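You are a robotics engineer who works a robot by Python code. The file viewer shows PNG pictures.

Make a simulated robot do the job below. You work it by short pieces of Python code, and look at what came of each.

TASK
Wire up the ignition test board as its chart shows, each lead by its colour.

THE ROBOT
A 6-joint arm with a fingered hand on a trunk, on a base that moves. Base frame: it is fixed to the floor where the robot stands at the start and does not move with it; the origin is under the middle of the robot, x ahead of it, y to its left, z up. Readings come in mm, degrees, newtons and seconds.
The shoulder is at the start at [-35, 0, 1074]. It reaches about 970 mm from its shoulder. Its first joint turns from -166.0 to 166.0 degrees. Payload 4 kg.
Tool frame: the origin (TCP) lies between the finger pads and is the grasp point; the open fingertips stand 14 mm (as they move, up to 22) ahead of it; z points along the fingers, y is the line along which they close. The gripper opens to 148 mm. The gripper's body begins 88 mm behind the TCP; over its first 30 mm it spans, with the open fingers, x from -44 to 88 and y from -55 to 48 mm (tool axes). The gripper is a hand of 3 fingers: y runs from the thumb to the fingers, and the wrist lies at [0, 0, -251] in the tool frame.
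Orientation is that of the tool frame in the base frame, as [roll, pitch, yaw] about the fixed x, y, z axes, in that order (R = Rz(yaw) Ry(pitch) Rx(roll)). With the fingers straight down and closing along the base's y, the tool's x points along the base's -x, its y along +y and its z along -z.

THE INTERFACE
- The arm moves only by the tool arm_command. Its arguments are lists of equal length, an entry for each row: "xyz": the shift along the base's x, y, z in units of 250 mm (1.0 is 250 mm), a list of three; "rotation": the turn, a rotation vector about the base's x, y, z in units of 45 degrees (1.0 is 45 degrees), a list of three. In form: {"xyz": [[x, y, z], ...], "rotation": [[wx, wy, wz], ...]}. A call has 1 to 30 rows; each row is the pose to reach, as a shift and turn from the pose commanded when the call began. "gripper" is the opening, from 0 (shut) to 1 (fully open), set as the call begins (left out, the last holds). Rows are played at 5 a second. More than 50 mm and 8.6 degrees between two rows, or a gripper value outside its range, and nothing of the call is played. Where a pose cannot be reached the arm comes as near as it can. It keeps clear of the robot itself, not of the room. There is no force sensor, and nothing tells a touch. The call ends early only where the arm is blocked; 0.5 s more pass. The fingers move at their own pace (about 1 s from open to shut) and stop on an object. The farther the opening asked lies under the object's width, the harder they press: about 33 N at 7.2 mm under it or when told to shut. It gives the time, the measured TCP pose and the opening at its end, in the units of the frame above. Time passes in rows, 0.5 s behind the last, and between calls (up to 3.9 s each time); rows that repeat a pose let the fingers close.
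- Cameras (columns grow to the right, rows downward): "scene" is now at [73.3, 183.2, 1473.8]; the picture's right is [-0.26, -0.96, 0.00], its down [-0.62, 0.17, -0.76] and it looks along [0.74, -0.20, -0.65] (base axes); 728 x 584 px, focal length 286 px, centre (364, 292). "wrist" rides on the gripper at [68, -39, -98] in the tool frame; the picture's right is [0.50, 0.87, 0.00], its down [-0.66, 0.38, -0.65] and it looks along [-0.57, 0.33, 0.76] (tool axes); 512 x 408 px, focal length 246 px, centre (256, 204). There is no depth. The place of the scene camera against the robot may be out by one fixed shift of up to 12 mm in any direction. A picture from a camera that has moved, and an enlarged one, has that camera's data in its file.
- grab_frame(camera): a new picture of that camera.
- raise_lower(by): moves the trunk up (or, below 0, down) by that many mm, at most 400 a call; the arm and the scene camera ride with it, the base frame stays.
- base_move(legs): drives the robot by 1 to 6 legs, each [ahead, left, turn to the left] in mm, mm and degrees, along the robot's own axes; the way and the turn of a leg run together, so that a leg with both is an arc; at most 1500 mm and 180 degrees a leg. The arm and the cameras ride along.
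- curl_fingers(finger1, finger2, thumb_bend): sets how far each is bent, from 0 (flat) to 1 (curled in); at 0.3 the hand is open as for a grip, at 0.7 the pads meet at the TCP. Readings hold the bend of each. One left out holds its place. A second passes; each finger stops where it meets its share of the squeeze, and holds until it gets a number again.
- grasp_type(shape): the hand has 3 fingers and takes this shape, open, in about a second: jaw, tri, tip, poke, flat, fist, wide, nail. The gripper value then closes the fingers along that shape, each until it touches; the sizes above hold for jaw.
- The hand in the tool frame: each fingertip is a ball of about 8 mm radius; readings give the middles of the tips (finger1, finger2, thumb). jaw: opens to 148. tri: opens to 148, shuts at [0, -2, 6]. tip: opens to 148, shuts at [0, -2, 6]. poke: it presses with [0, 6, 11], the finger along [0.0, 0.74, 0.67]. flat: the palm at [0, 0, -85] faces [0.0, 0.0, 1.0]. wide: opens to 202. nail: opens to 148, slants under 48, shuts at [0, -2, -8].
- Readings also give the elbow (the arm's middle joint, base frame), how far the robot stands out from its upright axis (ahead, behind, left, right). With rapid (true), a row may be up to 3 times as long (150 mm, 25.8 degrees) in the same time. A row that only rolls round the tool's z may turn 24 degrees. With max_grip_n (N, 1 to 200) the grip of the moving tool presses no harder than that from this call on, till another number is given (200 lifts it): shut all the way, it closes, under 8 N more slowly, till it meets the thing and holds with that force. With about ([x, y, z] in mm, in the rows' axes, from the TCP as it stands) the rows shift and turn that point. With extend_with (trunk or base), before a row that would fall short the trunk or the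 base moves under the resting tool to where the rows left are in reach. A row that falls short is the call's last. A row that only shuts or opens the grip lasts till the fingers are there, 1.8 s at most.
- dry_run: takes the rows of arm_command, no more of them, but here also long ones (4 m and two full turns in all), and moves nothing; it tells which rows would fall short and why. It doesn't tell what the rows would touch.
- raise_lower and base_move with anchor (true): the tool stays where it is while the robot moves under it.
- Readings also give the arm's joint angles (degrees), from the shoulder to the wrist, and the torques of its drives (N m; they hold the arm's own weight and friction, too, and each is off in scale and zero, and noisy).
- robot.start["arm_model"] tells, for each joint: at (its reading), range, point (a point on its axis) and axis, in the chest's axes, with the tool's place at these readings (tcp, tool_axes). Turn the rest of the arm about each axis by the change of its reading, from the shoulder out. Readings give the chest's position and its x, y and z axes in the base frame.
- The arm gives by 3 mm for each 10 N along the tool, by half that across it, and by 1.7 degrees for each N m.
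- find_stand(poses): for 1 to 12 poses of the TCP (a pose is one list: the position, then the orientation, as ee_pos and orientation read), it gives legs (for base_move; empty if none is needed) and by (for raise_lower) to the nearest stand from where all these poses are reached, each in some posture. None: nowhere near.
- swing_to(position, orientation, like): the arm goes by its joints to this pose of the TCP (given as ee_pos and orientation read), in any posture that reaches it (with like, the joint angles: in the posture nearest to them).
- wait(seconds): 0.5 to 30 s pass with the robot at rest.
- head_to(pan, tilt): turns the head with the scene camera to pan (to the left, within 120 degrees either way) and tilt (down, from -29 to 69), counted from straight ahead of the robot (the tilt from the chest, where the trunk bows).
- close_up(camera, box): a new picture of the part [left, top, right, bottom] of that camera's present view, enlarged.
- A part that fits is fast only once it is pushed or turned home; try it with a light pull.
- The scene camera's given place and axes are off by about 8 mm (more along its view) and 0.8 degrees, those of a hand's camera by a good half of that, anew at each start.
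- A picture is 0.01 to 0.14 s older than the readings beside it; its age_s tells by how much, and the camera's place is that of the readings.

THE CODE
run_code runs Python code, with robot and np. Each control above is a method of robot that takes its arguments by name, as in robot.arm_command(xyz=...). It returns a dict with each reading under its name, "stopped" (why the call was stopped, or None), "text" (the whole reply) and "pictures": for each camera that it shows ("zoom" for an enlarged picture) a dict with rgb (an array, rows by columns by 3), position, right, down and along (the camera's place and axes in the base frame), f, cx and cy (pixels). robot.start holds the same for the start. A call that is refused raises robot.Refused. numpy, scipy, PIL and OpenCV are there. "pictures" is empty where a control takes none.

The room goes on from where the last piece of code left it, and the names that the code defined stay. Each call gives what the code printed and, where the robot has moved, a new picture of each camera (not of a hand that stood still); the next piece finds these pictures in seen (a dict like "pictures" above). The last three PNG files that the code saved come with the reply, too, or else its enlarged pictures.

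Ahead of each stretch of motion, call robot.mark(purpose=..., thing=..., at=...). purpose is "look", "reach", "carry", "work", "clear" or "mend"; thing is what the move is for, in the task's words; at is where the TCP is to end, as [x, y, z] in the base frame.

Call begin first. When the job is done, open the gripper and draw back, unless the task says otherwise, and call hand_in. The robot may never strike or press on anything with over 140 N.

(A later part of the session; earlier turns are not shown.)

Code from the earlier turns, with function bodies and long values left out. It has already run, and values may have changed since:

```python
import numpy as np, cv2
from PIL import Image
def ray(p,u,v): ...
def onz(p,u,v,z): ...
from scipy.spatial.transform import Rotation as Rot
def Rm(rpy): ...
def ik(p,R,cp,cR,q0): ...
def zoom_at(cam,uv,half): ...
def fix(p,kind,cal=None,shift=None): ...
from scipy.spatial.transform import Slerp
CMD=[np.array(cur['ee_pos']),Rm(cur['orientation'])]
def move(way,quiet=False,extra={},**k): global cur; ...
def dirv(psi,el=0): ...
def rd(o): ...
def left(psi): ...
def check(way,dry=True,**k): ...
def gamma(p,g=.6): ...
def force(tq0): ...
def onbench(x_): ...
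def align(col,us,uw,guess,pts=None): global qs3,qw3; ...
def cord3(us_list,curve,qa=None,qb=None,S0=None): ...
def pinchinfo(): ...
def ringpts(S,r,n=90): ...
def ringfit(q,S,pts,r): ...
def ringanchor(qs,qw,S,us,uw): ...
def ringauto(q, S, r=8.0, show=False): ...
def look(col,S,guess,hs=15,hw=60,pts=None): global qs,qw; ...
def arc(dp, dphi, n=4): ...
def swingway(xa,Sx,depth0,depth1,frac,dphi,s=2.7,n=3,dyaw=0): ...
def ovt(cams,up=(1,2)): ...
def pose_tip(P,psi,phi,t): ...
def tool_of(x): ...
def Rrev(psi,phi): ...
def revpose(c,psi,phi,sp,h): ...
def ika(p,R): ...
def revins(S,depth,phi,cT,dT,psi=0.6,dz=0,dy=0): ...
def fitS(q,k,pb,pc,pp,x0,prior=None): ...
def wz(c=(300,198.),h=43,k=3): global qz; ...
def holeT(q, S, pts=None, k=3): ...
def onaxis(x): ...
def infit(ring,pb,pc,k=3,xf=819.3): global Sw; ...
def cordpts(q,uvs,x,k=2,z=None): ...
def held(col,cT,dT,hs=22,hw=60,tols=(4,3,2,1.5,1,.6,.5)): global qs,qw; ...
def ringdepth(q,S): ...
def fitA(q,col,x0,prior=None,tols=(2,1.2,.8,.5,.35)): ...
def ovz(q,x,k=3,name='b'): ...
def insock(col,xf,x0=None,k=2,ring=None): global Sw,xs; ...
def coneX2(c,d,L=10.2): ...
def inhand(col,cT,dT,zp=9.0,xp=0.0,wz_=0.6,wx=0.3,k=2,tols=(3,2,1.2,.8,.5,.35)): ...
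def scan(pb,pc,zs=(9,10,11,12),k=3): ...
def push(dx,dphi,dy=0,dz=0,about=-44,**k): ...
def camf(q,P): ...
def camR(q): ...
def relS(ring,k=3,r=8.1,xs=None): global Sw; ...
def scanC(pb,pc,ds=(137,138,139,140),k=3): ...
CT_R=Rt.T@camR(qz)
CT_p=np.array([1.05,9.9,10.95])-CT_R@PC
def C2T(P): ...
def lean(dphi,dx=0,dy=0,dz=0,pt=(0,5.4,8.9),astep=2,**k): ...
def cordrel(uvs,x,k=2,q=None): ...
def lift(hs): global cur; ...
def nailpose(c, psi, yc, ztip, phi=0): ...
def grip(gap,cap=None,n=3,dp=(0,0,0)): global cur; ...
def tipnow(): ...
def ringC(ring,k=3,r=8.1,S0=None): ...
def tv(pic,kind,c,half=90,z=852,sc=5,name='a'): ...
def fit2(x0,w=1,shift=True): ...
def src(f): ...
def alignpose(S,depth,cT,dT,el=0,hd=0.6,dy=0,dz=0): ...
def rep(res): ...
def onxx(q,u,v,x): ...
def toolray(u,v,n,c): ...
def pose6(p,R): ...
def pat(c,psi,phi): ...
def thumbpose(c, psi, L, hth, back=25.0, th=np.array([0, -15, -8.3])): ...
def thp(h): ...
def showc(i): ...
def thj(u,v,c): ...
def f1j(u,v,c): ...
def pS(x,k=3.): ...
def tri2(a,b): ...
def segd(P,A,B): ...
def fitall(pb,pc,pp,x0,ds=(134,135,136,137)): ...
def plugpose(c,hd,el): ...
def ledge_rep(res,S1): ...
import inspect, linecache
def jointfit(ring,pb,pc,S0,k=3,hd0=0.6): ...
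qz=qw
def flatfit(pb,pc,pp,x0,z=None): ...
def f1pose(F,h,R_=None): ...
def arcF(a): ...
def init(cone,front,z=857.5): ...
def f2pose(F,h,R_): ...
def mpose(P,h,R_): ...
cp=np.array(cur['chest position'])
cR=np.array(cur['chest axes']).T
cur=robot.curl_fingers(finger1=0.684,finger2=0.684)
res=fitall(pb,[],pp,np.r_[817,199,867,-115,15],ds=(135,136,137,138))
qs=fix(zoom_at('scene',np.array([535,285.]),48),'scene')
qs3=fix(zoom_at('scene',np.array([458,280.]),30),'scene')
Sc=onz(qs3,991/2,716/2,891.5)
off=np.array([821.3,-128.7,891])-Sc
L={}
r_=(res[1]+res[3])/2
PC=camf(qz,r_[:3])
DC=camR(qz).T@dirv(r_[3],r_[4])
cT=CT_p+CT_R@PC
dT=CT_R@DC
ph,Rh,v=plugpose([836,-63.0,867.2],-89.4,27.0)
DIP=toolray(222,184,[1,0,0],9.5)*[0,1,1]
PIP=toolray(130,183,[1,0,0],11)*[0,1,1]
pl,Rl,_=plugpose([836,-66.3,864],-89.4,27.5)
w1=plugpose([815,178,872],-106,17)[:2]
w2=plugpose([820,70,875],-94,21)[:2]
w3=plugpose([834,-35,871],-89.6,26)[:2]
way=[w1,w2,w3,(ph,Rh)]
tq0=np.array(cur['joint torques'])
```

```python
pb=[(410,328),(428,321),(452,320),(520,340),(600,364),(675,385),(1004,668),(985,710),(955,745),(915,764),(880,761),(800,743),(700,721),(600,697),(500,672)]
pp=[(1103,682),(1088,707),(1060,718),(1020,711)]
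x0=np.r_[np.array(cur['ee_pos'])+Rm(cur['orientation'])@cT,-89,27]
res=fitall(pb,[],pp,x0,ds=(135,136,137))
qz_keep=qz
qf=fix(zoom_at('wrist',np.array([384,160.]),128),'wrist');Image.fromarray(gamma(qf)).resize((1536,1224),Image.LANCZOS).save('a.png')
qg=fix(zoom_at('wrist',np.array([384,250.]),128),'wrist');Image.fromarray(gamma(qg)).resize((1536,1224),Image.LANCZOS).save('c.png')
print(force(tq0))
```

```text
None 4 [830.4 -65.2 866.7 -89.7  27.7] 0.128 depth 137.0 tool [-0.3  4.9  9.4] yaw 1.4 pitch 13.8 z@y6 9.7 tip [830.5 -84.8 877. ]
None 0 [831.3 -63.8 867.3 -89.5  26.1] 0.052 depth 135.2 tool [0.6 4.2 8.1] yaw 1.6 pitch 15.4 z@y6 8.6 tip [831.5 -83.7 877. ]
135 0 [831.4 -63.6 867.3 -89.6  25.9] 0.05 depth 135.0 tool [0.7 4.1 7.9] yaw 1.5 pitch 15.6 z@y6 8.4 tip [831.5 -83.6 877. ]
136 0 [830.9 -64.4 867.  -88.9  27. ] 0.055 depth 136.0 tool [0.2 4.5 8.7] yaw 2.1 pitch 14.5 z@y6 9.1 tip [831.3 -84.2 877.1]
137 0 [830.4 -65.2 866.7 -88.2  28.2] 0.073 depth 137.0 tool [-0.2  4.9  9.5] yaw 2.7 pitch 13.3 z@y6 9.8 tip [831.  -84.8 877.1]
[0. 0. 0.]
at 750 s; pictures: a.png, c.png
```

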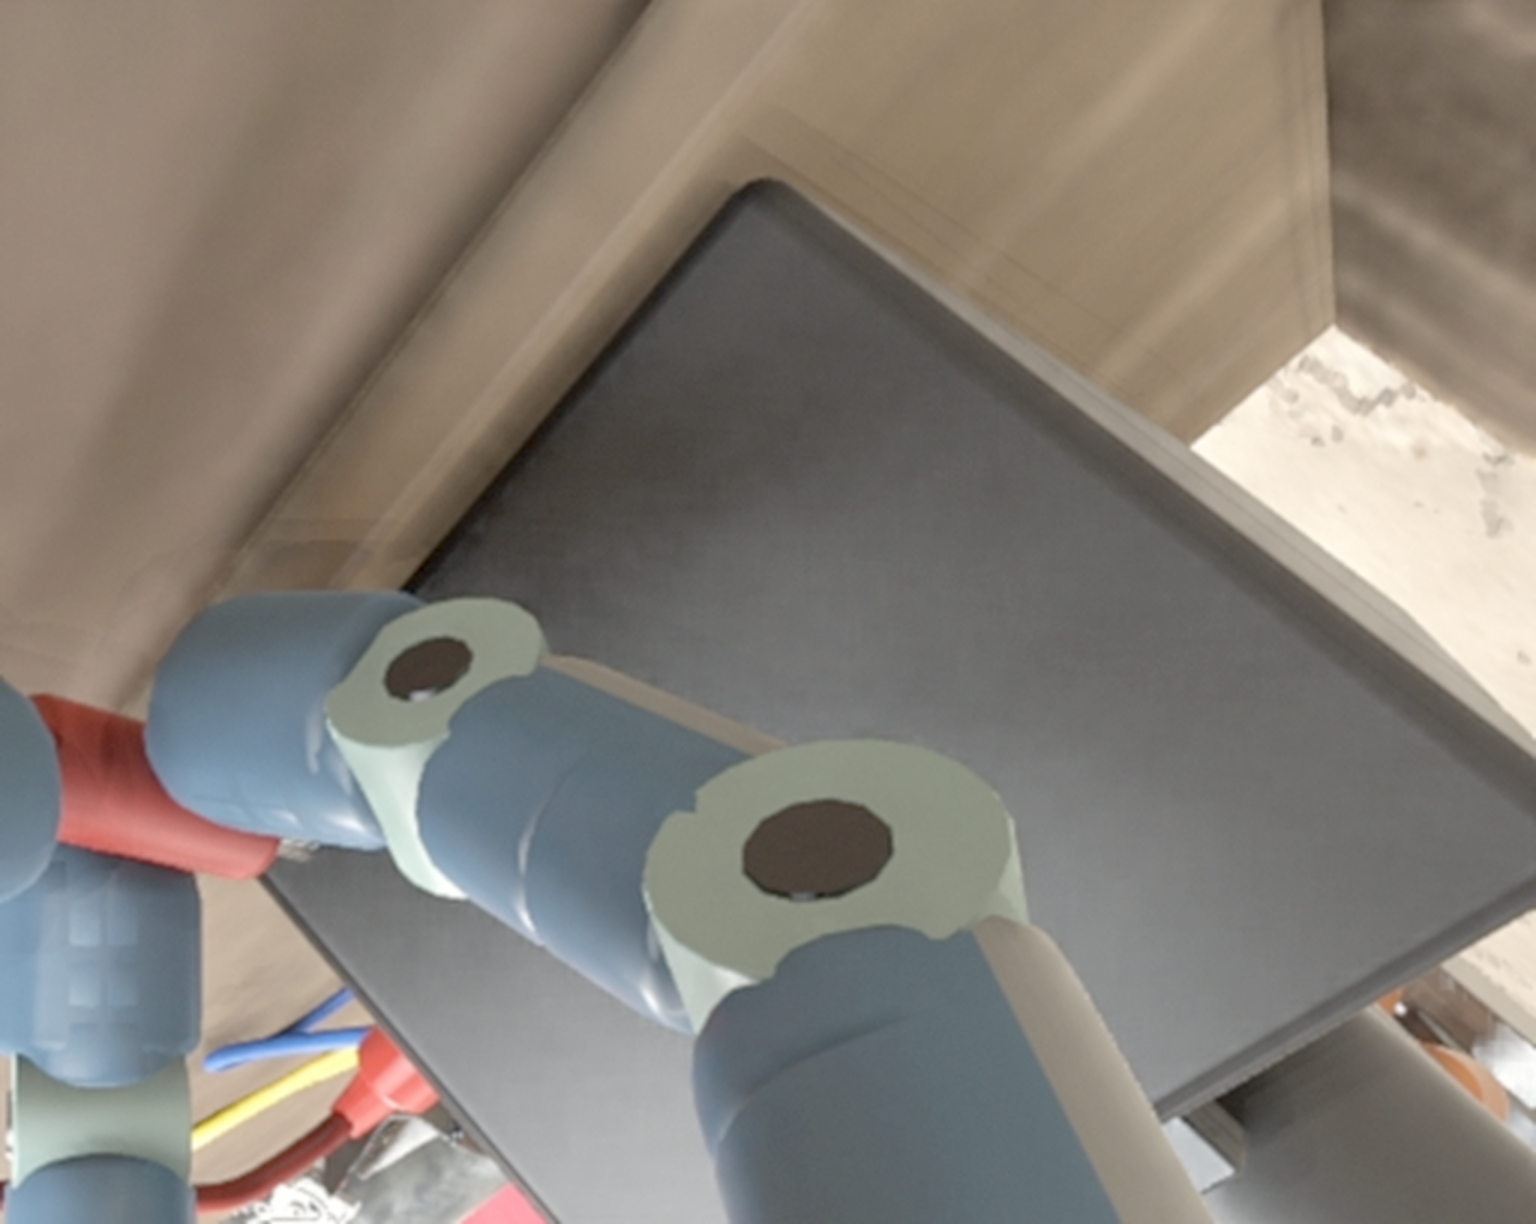

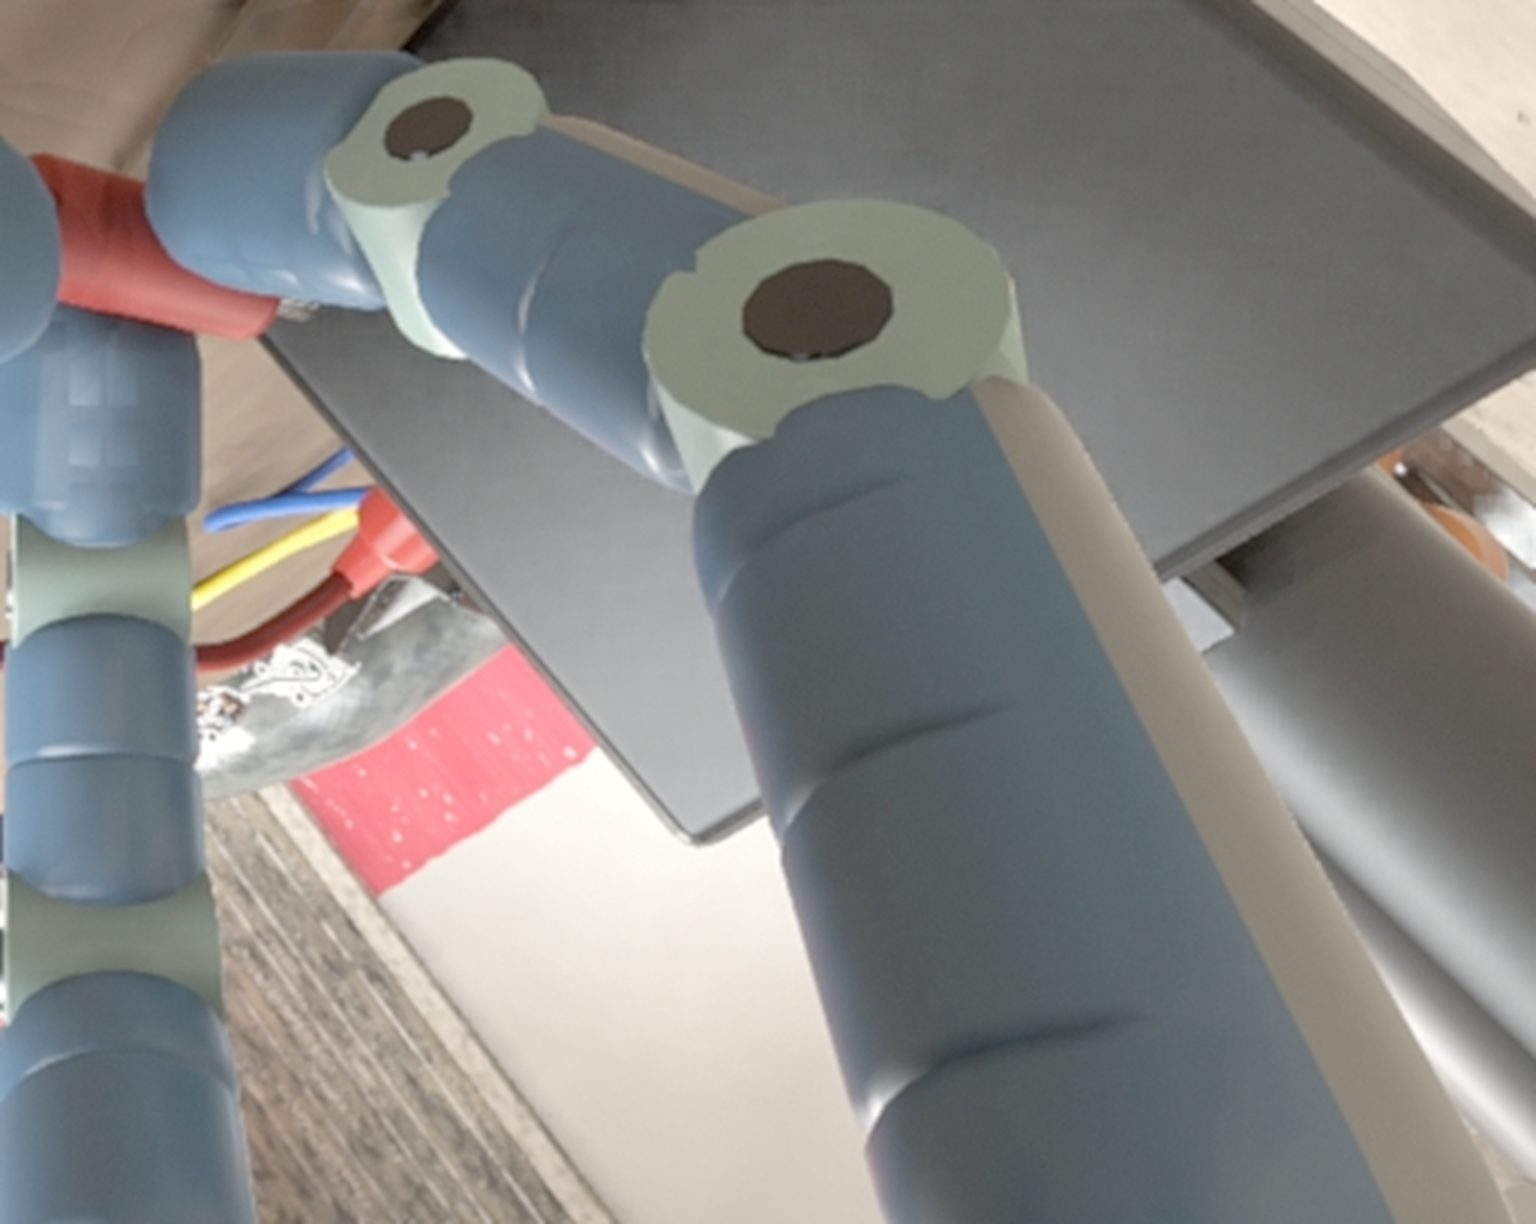

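```python
ex=dirv(0.6);ey=left(0.6)
def slope(q,uvs):
    out=[]
    for u,v in uvs:
        o_,d_=ray(q,u/3,v/3);out.append(np.degrees(np.arctan2(d_[2],-d_@ey)))
    return np.array(out)
a_foot=slope(qf,[(655,0),(440,275),(245,545)]);a_top=slope(qf,[(805,10),(560,275),(375,520)]);a_cf=slope(qf,[(735,192),(560,403),(408,588)]);a_ct=slope(qg,[(1536,366),(1360,472),(1160,585),(760,818)])
a_f2=slope(qz,[(897,0),(620,362)]);a_cf2=slope(qz,[(1345,0),(1287,75)])
print(a_foot,a_top,a_cf,a_ct,a_f2,a_cf2)
C=qz['position'];print(C)
t=lambda a:np.tan(np.radians(a))
for H in (73,74,75):
    D=H/(t(a_ct.mean())-t(a_cf.mean()));zl=C[2]+D*t(a_cf.mean());De=(zl-12-C[2])/t(a_foot.mean());Dt=(zl-0.4-C[2])/t(a_top.mean())
    print(H,'D face',D.round(1),'ledge top z',zl.round(1),'edge D',De.round(1),Dt.round(1))
for r_ in res[:4]: print('plug D',(-(r_[:3]-C)@ey).round(1),'z',r_[2].round(1))
```

```text
[-25.77 -26.   -25.78] [-21.95 -22.72 -22.38] [-20.   -19.9  -19.74] [10.17 10.26 10.2  10.25] [-25.81 -25.89] [-20.04 -19.97]
[898.18  45.41 913.2 ]
73 D face 134.7 ledge top z 864.5 edge D 125.3 119.5
74 D face 136.5 ledge top z 863.8 edge D 126.7 121.1
75 D face 138.4 ledge top z 863.2 edge D 128.1 122.7
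plug D 109.9 z 866.7
plug D 108.5 z 867.3
plug D 108.3 z 867.3
plug D 109.1 z 867.0
at 750 s; pictures: none, as the robot has not moved
```

```python
def onplane(q,u,v,D):
    o_,d_=ray(q,u/3,v/3);return o_+d_*D/(-d_@ey)
for D in (134.7,136.5,138.4):
    fr=np.array([onplane(qg,u,v,D) for u,v in [(262,340),(440,562),(600,750),(680,836)]])
    bk=np.array([onplane(qf,u,v,D) for u,v in [(790,188),(1100,408),(1400,642),(1536,765)]])
    print(D,'front x',fr[:,0].round(1),'z',fr[:,2].round(0),'back x',bk[:,0].round(1),'z',bk[:,2].round(0))
# coil height from the head camera
for nm,uv in (('front-left top',(797,487)),('front-right top',(1342,376)),('back-left top',(478,140))):
    o_,d_=ray(qs3,uv[0]/2,uv[1]/2);ref={'front-left top':L['coil front foot'],'front-right top':L['coil front right foot'],'back-left top':L['coil back foot']}[nm]-off
    a,b=tri2((o_,d_),(ref,np.array([0,0,1.])));print(nm,b[2]-ref[2],np.linalg.norm(a-b))
print(CMD[0]+CMD[1]@C2T(res[1][:3]),res[1][:3])
```

```text
134.7 front x [819.8 818.9 819.1 819.7] z [874. 903. 926. 936.] back x [896.7 897.5 897.4 896.6] z [867. 896. 920. 930.]
136.5 front x [818.7 817.9 818.  818.7] z [873. 903. 926. 936.] back x [896.6 897.5 897.3 896.6] z [867. 896. 920. 931.]
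138.4 front x [817.6 816.8 816.9 817.6] z [873. 903. 926. 936.] back x [896.6 897.5 897.3 896.5] z [866. 895. 920. 931.]
front-left top 73.9887182035809 0.6218738171580399
front-right top 74.06068873894867 1.1167849617760885
back-left top 73.29861260119048 0.22976566787721517
[836.12 -62.37 867.03] [831.29 -63.78 867.28]
at 750 s; pictures: none, as the robot has not moved
```

```python
r_=(res[1]+res[3])/2;PC=camf(qz,r_[:3]);DC=camR(qz).T@dirv(r_[3],r_[4]);cT=CT_p+CT_R@PC;dT=CT_R@DC
c0=CMD[0]+CMD[1]@cT;print(c0)
pl,Rl,v=plugpose(c0-5.0*ey+[0,0,-2.7],-89.4,24.9);print(v)
pm,Rmm,_=plugpose(c0-4.4*ey+[0,0,-0.6],-89.4,25.3)
o=move([(pm,Rmm),(pl,Rl)],step=1.7,quiet=True);print('F',force(tq0));rd(cur)
wz((286,194),54,3)
```

```text
[835.92 -62.69 866.9 ]
[-91.38  39.9 ]
F [ 0.3 -0.8 -0.6]
751.4 [0.68, 0.66, 0.57] [[10.2, 7.2, 6.1], [-13.1, 7.6, 7.7], [-0.6, -14.3, -7.9]]
at 751 s; pictures: scene, wrist, b.png
```

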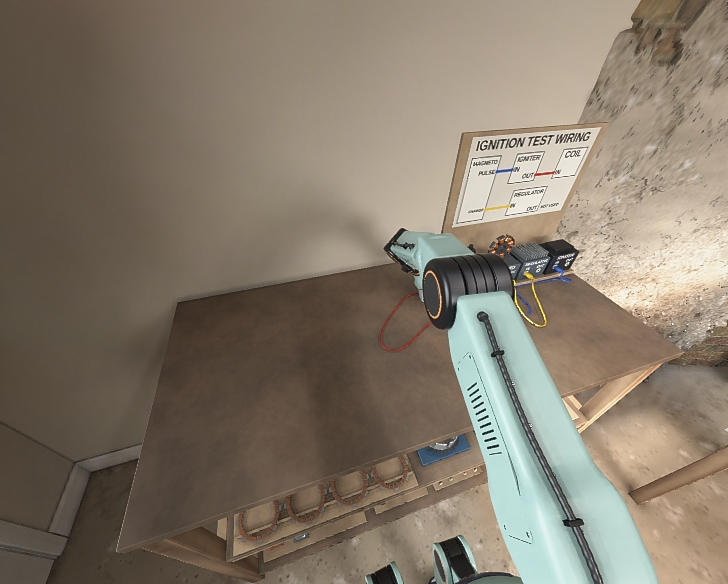

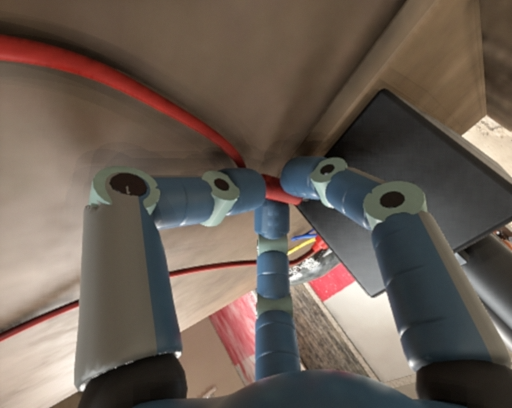

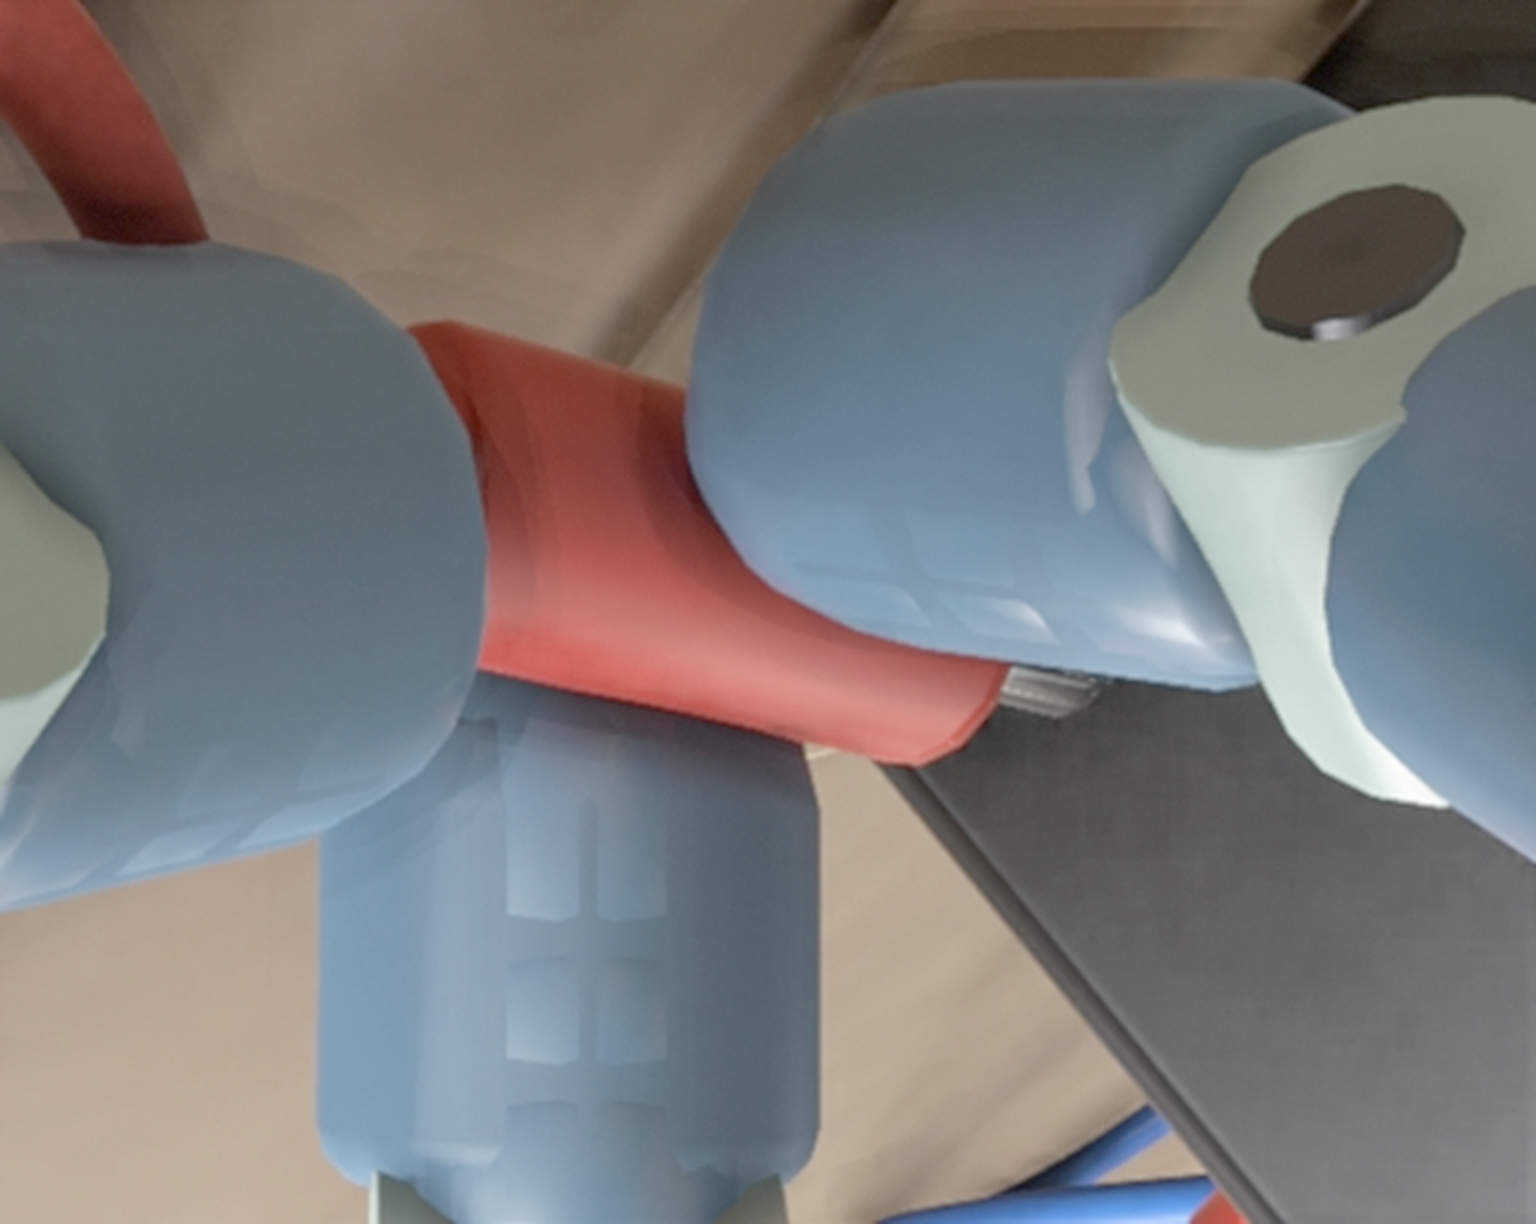

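```python
def shiftof(qa,qb,box):
    import cv2
    x0,y0,x1,y1=[int(v/3) for v in box]
    a=cv2.cvtColor(np.ascontiguousarray(qa['rgb'][y0:y1,x0:x1]),cv2.COLOR_RGB2Lab)[...,1].astype(np.float32);b=cv2.cvtColor(np.ascontiguousarray(qb['rgb'][y0:y1,x0:x1]),cv2.COLOR_RGB2Lab)[...,1].astype(np.float32)
    W=np.eye(2,3,dtype=np.float32);_,W=cv2.findTransformECC(a,b,W,cv2.MOTION_TRANSLATION);return W[:,2]*135/qa['f']
print('nose shift mm',shiftof(qz_keep,qz,(830,680,1020,790)),'rear',shiftof(qz_keep,qz,(420,290,640,400)))
qf=fix(zoom_at('wrist',np.array([384,160.]),128),'wrist');Image.fromarray(gamma(qf)).resize((1536,1224),Image.LANCZOS).save('a.png')
qg=fix(zoom_at('wrist',np.array([384,250.]),128),'wrist');Image.fromarray(gamma(qg)).resize((1536,1224),Image.LANCZOS).save('c.png')
```

```text
nose shift mm [0.05 0.06] rear [0.01 0.  ]
at 751 s; pictures: a.png, c.png
```

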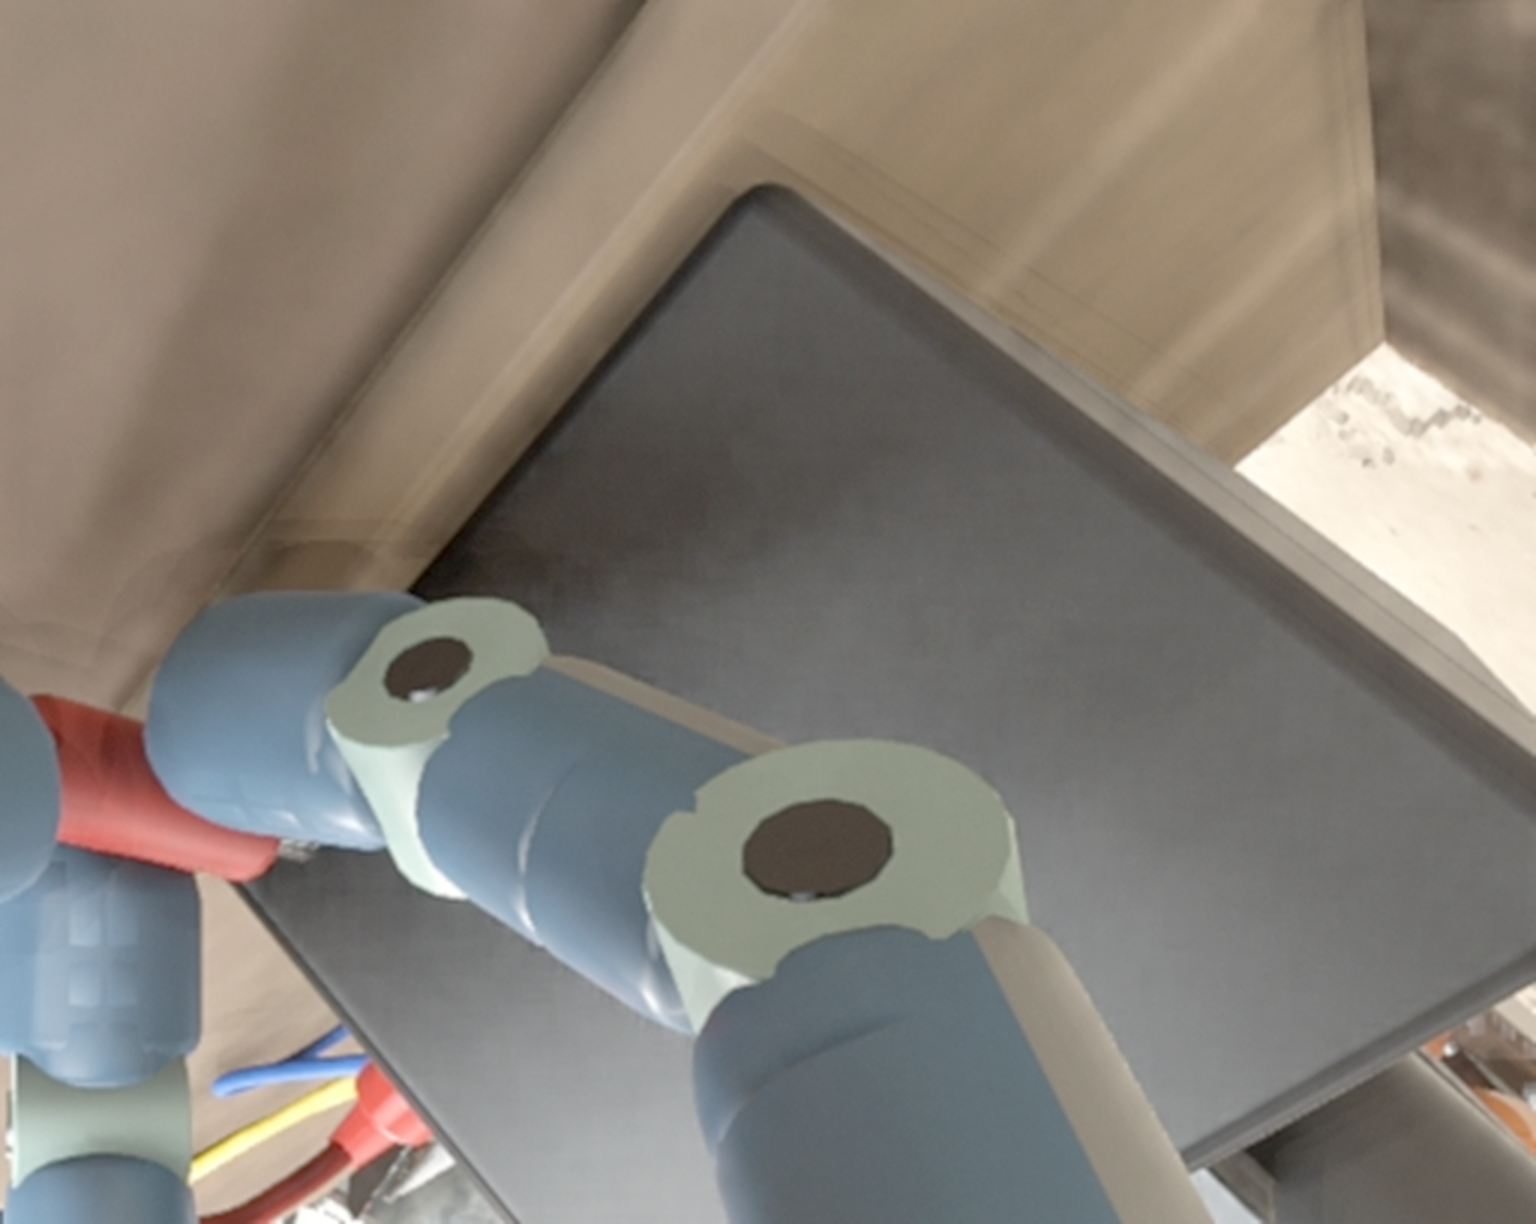

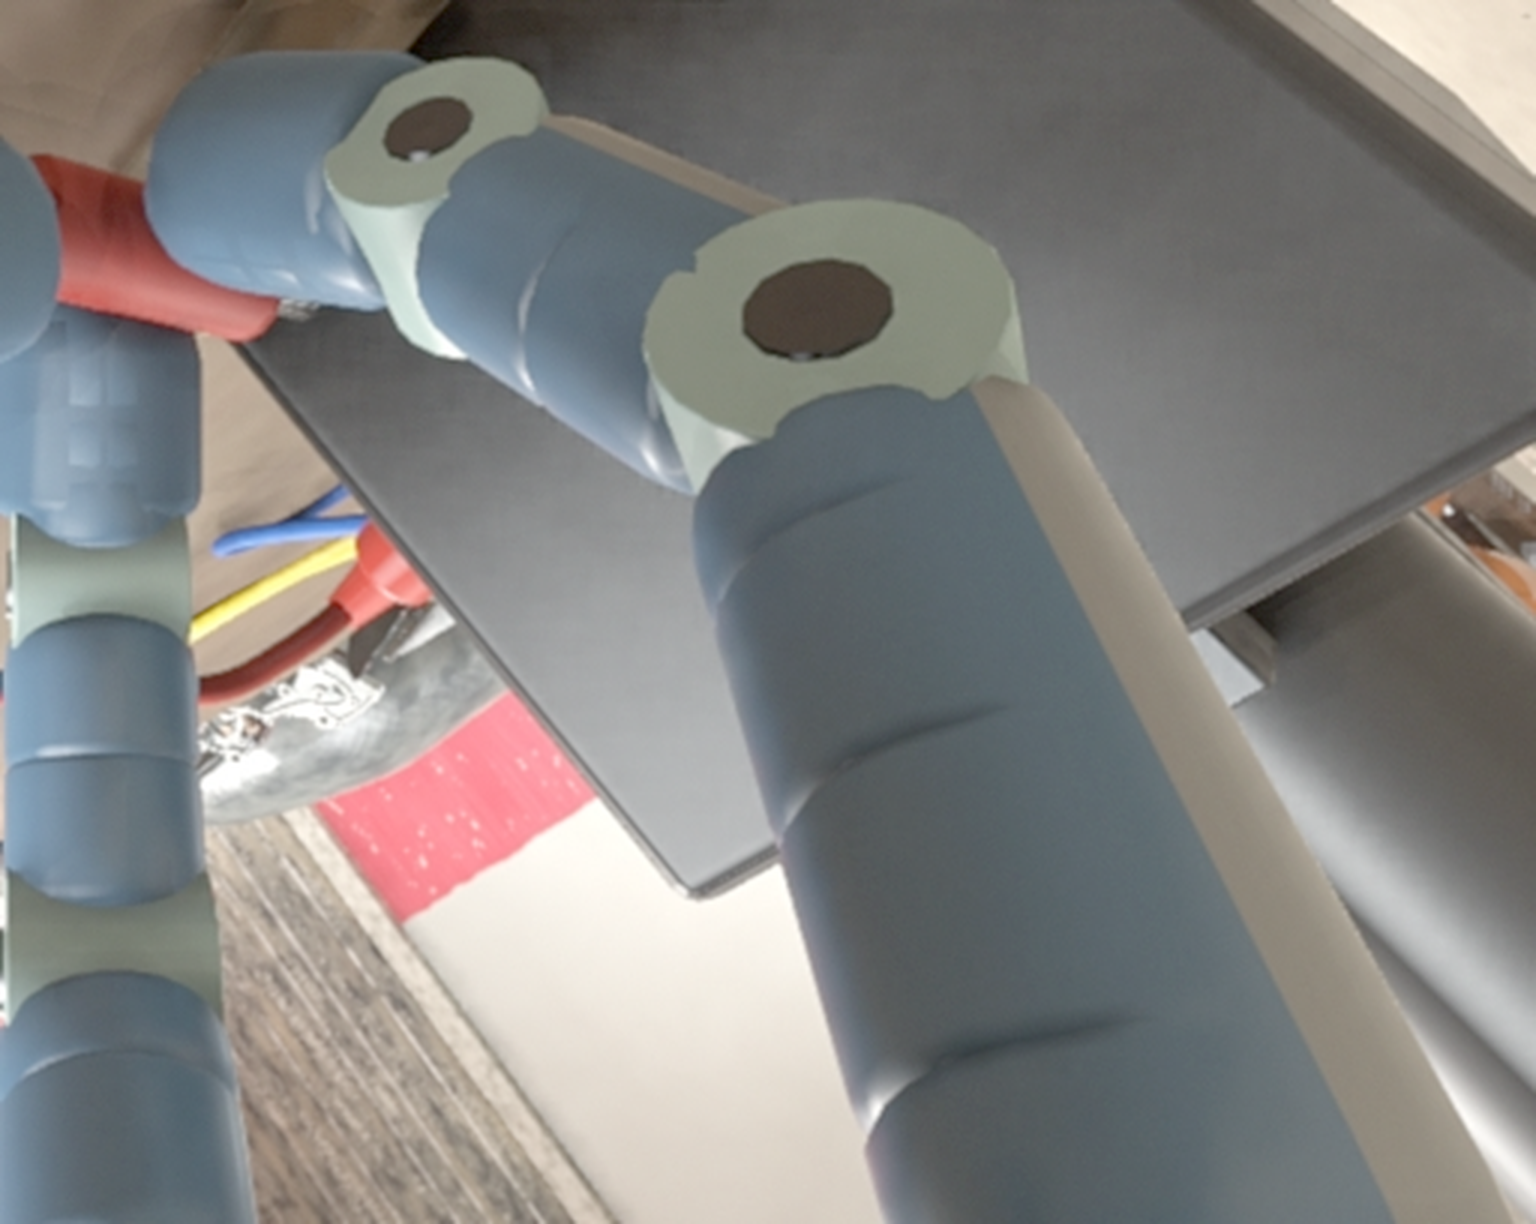

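```python
a_foot=slope(qf,[(648,0),(430,288),(243,545)]);a_cf=slope(qf,[(738,196),(565,407),(412,590)]);a_ct=slope(qg,[(1536,441),(1420,511),(1190,632),(778,866)])
a_f2=slope(qz,[(897,0),(622,364)]);a_cf2=slope(qz,[(1362,0),(1297,78)])
print(a_foot,a_cf,a_ct,a_f2,a_cf2)
C=qz['position'];c_,d_,tip_=tipnow();el=np.degrees(np.arcsin(d_[2]));Dp=-(c_-C)@ey
for H in (73,74,75):
    D=H/(t(a_ct.mean())-t(a_cf.mean()));zl=C[2]+D*t(a_cf.mean());De=(zl-12-C[2])/t(a_foot.mean())
    v=np.array([De-Dp,zl-c_[2]]);dd=np.array([np.cos(np.radians(el)),np.sin(np.radians(el))]);se=v@dd
    print(H,'to face',(D-Dp).round(1),'to edge',(De-Dp).round(1),'h',(c_[2]-zl+12).round(1),'el',el.round(1),'s_e',se.round(1),'gap',(np.linalg.norm(v-se*dd)-6.1).round(1),'tail',(c_[2]-23.2*dd[1]-2.2-zl+12).round(1))
```

```text
[-27.39 -27.51 -27.4 ] [-21.31 -21.17 -21.11] [10.25 10.37 10.23 10.39] [-27.37 -27.44] [-21.36 -21.35]
73 to face 20.9 to edge 11.6 h 12.7 el 25.1 s_e 10.2 gap -0.6 tail 0.7
74 to face 22.6 to edge 12.9 h 13.4 el 25.1 s_e 11.1 gap 0.6 tail 1.3
75 to face 24.4 to edge 14.2 h 14.1 el 25.1 s_e 12.0 gap 1.8 tail 2.0
at 751 s; pictures: none, as the robot has not moved
```

```python
robot.mark(purpose='reach',thing='red lead, second plug: deeper grip on the ledge',at=[float(a) for a in CMD[0]])
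cur=robot.curl_fingers(finger1=0.653,finger2=0.653);rd(cur);print('F',force(tq0),cur['ee_pos'])
wz((286,194),54,3)
```

```text
752.5 [0.65, 0.65, 0.57] [[15.6, 8.8, 6.5], [-14.4, 9.4, 6.0], [-0.6, -14.3, -7.9]]
F [ 0.1 -0.7 -0.3] [832.9, -59.8, 867.0]
at 753 s; pictures: scene, wrist, b.png
```

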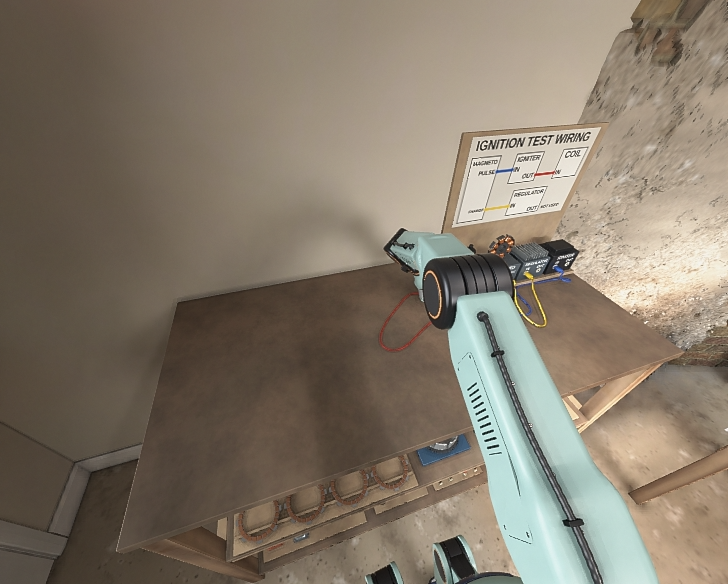

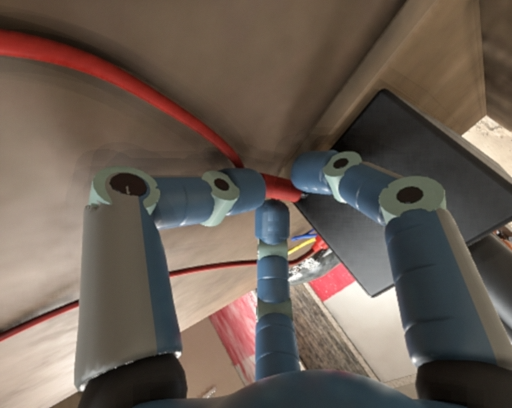

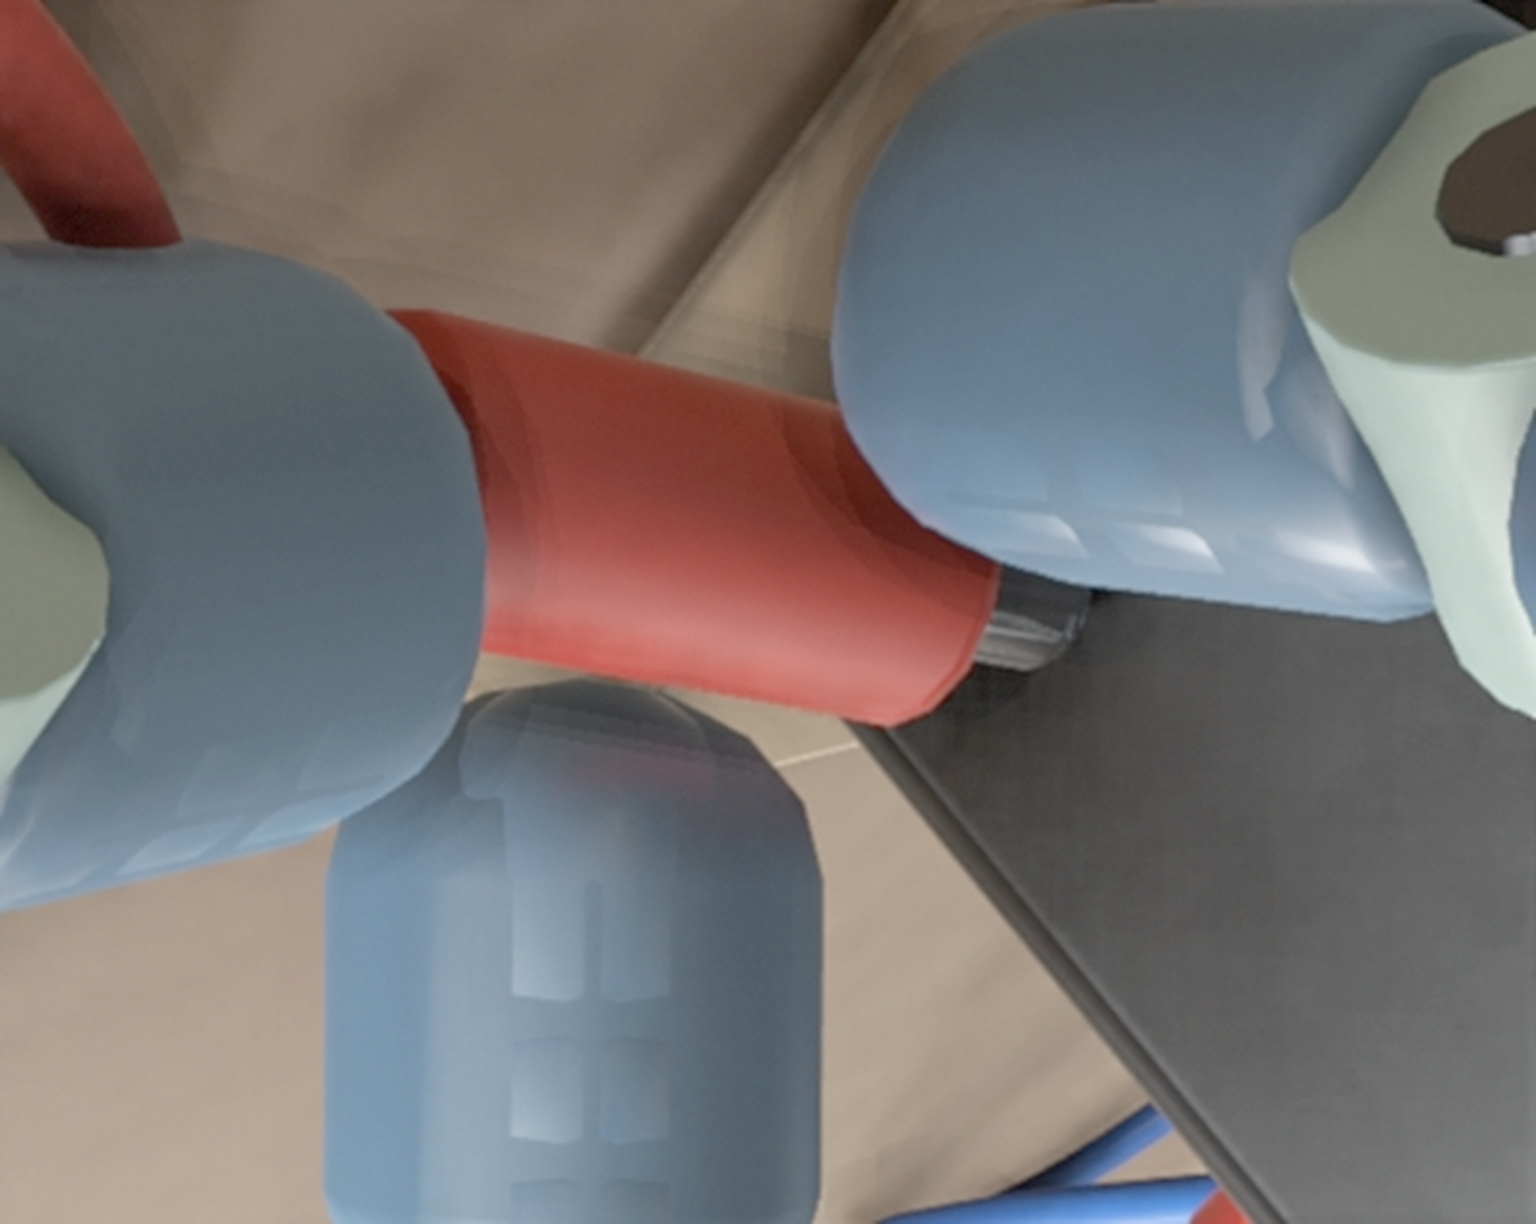

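```python
wz((286,194),54,3)
pb=[(392,312),(430,309),(500,325),(600,348),(720,377),(825,403),(999,580),(990,620),(970,670),(935,710),(895,727),(860,722),(780,708),(690,691),(590,672),(500,655)]
pp=[(1089,605),(1078,638),(1055,660),(1028,671),(990,666)]
res=fitall(pb,[],pp,np.r_[c_,-88,25],ds=(134,135,136,137))
C=qz['position']
def ledge2(res,H=73.5):
  for r_ in res:
    D=H/(t(a_ct.mean())-t(a_cf.mean()));zl=C[2]+D*t(a_cf.mean());De=(zl-12-C[2])/t(a_foot.mean());Dp=-(r_[:3]-C)@ey;el=r_[4]
    v=np.array([De-Dp,zl-r_[2]]);dd=np.array([np.cos(np.radians(el)),np.sin(np.radians(el))]);se=v@dd
    print('to face',(D-Dp).round(1),'h',(r_[2]-zl+12).round(1),'el',el.round(1),'s_e',se.round(1),'gap',(np.linalg.norm(v-se*dd)-6.1).round(1),'tail',(r_[2]-23.2*dd[1]-2.2-zl+12).round(1))
a_foot=slope(qz,[(897,0),(640,345)]);a_cf=a_cf+(a_foot.mean()-a_f2.mean());a_ct=a_ct+(a_foot.mean()-a_f2.mean());print(a_foot)
ledge2(res)
```

```text
None 5 [832.8 -69.9 862.8 -88.9  23.3] 0.162 depth 137.1 tool [-0.   4.  10.3] yaw 2.5 pitch 16.8 z@y6 10.9 tip [833.2 -90.3 871.6]
None 0 [833.1 -69.4 863.  -87.7  23.2] 0.062 depth 136.5 tool [0.3 3.7 9.8] yaw 3.7 pitch 16.8 z@y6 10.5 tip [833.9 -89.7 871.7]
134 0 [834.3 -67.4 863.9 -89.5  20.6] 0.099 depth 134.0 tool [1.4 2.7 7.8] yaw 2.0 pitch 19.5 z@y6 9.0 tip [834.5 -88.2 871.7]
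135 0 [833.9 -68.2 863.5 -88.8  21.6] 0.077 depth 135.0 tool [1.  3.1 8.6] yaw 2.7 pitch 18.5 z@y6 9.6 tip [834.3 -88.8 871.7]
136 0 [833.4 -68.9 863.2 -88.1  22.6] 0.062 depth 136.0 tool [0.5 3.5 9.4] yaw 3.3 pitch 17.4 z@y6 10.2 tip [834.1 -89.4 871.7]
137 0 [832.9 -69.7 862.8 -87.3  23.7] 0.061 depth 137.0 tool [ 0.   3.8 10.2] yaw 4.0 pitch 16.3 z@y6 10.8 tip [833.8 -90.  871.7]
[-27.37 -27.38]
to face 20.8 h 11.3 el 23.3 s_e 10.8 gap -2.2 tail -0.1
to face 21.3 h 11.4 el 23.2 s_e 11.2 gap -1.9 tail 0.1
to face 23.3 h 12.4 el 20.6 s_e 12.9 gap -0.9 tail 2.0
to face 22.5 h 12.0 el 21.6 s_e 12.3 gap -1.3 tail 1.3
to face 21.8 h 11.6 el 22.6 s_e 11.6 gap -1.7 tail 0.5
to face 21.0 h 11.3 el 23.7 s_e 10.9 gap -2.1 tail -0.3
at 753 s; pictures: b.png
```

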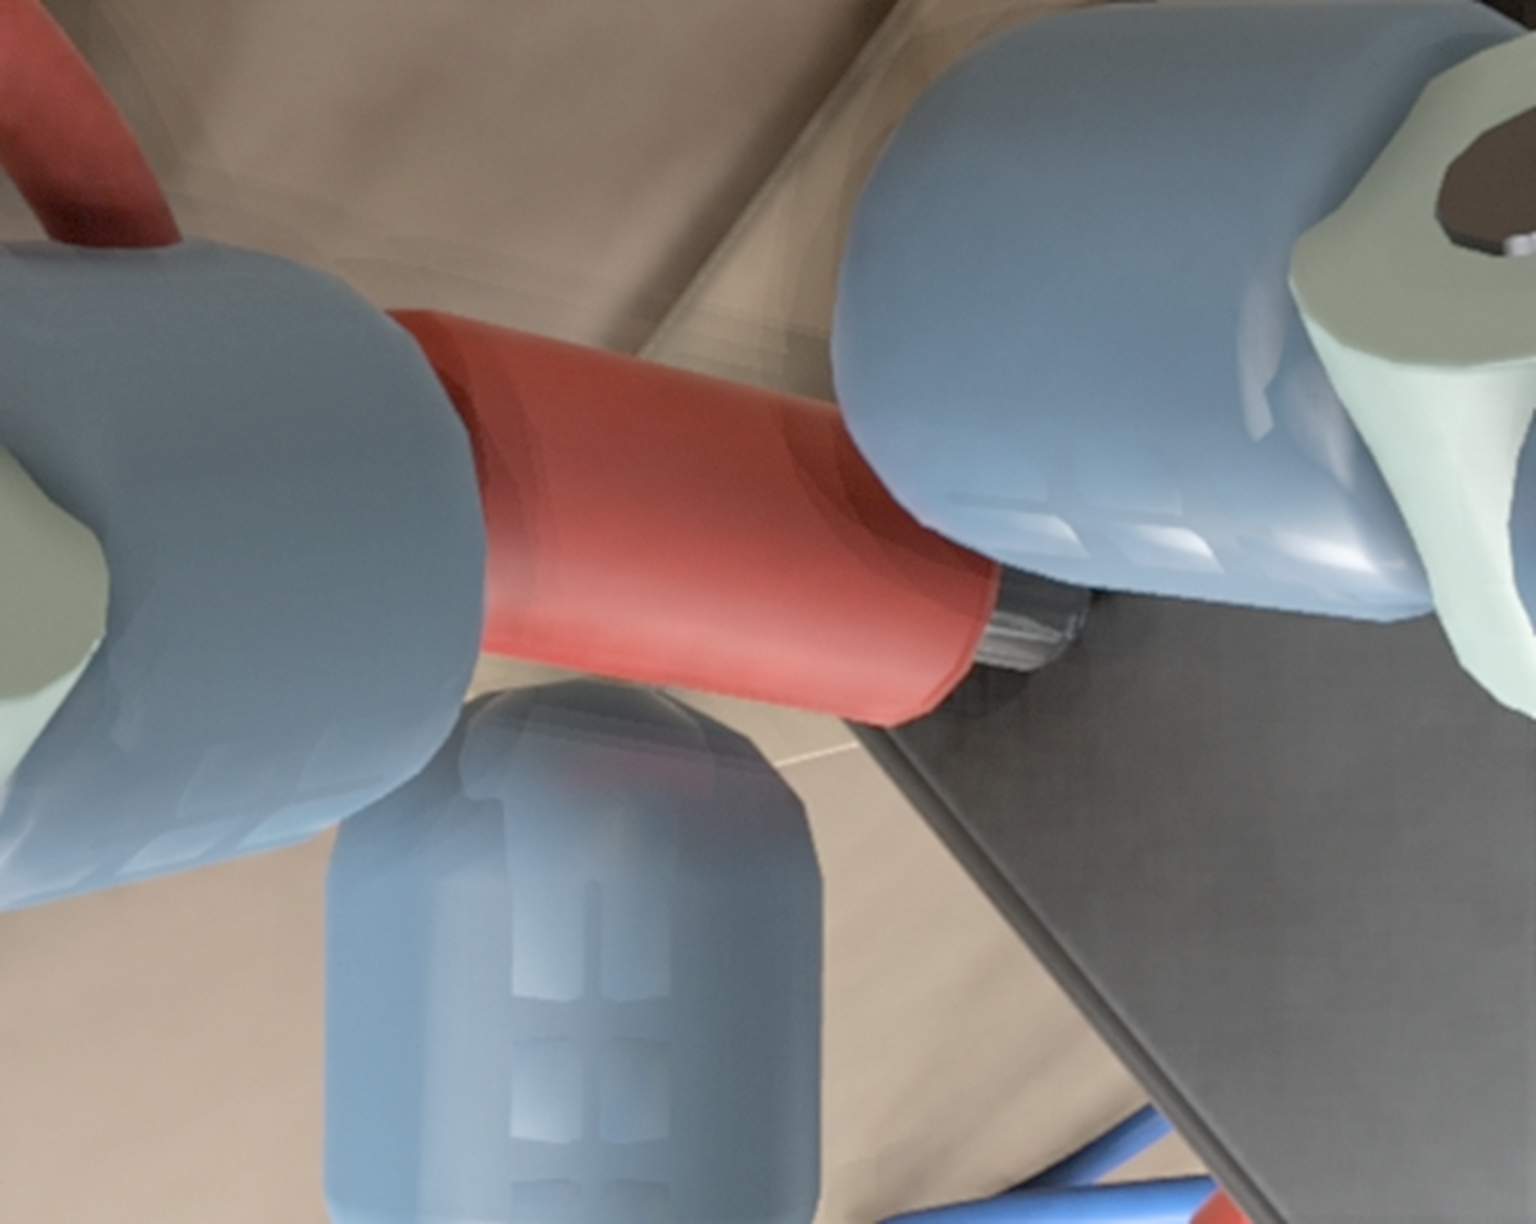

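```python
r_=res[1];cT=C2T(r_[:3]);dT=CT_R@(camR(qz).T@dirv(r_[3],r_[4]))
Pw=CMD[0]+CMD[1]@cT;dW=CMD[1]@dT;el=np.degrees(np.arcsin(dW[2]));hd=np.degrees(np.arctan2(dW[1],dW[0]));print(cT,Pw,el,hd)
nW=np.cross(dW,left(hd));thT=np.array([0.7,-14.3,-7.9])
T0=CMD[0]+CMD[1]@thT;print('thumb s',(T0-Pw)@dW,'perp',(T0-Pw)@nW,'lat',(T0-Pw)@left(hd))
Rg=Rrev(hd-1.6,35.0);Tf=Pw-25.4*dW+10.6*nW+0.2*left(hd)
R1=Slerp([0,1],Rot.from_matrix([CMD[1],Rg]))([.25,.9]).as_matrix()
T1=T0+0.9*nW-1.3*dW-0.5*left(hd);T2=Tf+1.8*nW-0.5*dW
w=[(T1-R1[0]@thT,R1[0]),(T2-R1[1]@thT,R1[1]),(Tf-Rg@thT,Rg),(Tf-Rg@thT+2.7*dirv(hd)+[0,0,-0.1],Rg)]
print([(p_+R_@np.array([0,9.1,6.25]))[2].round(1) for p_,R_ in w],Pw[2],Tf[2])
robot.mark(purpose='reach',thing='red lead, second plug: grip it at its axis',at=[float(a) for a in w[-1][0]])
o=move(w,step=1.5,astep=2,quiet=True);print('F',force(tq0));rd(cur)
wz((290,194),54,3)
```

```text
[0.26 3.65 9.82] [835.8  -68.08 862.66] 23.023826100639784 -87.55090691884106
thumb s -22.244825662766573 perp 11.711420849990114 lat 2.119051352921467
[np.float64(868.6), np.float64(866.0), np.float64(864.3), np.float64(864.2)] 862.6645223758258 862.485858079276
F [ 0.5 -2.3 -2.5]
754.3 [0.65, 0.65, 0.57] [[15.4, 9.2, 6.3], [-14.4, 9.4, 6.0], [0.2, -14.5, -9.6]]
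at 754 s; pictures: scene, wrist, b.png
```

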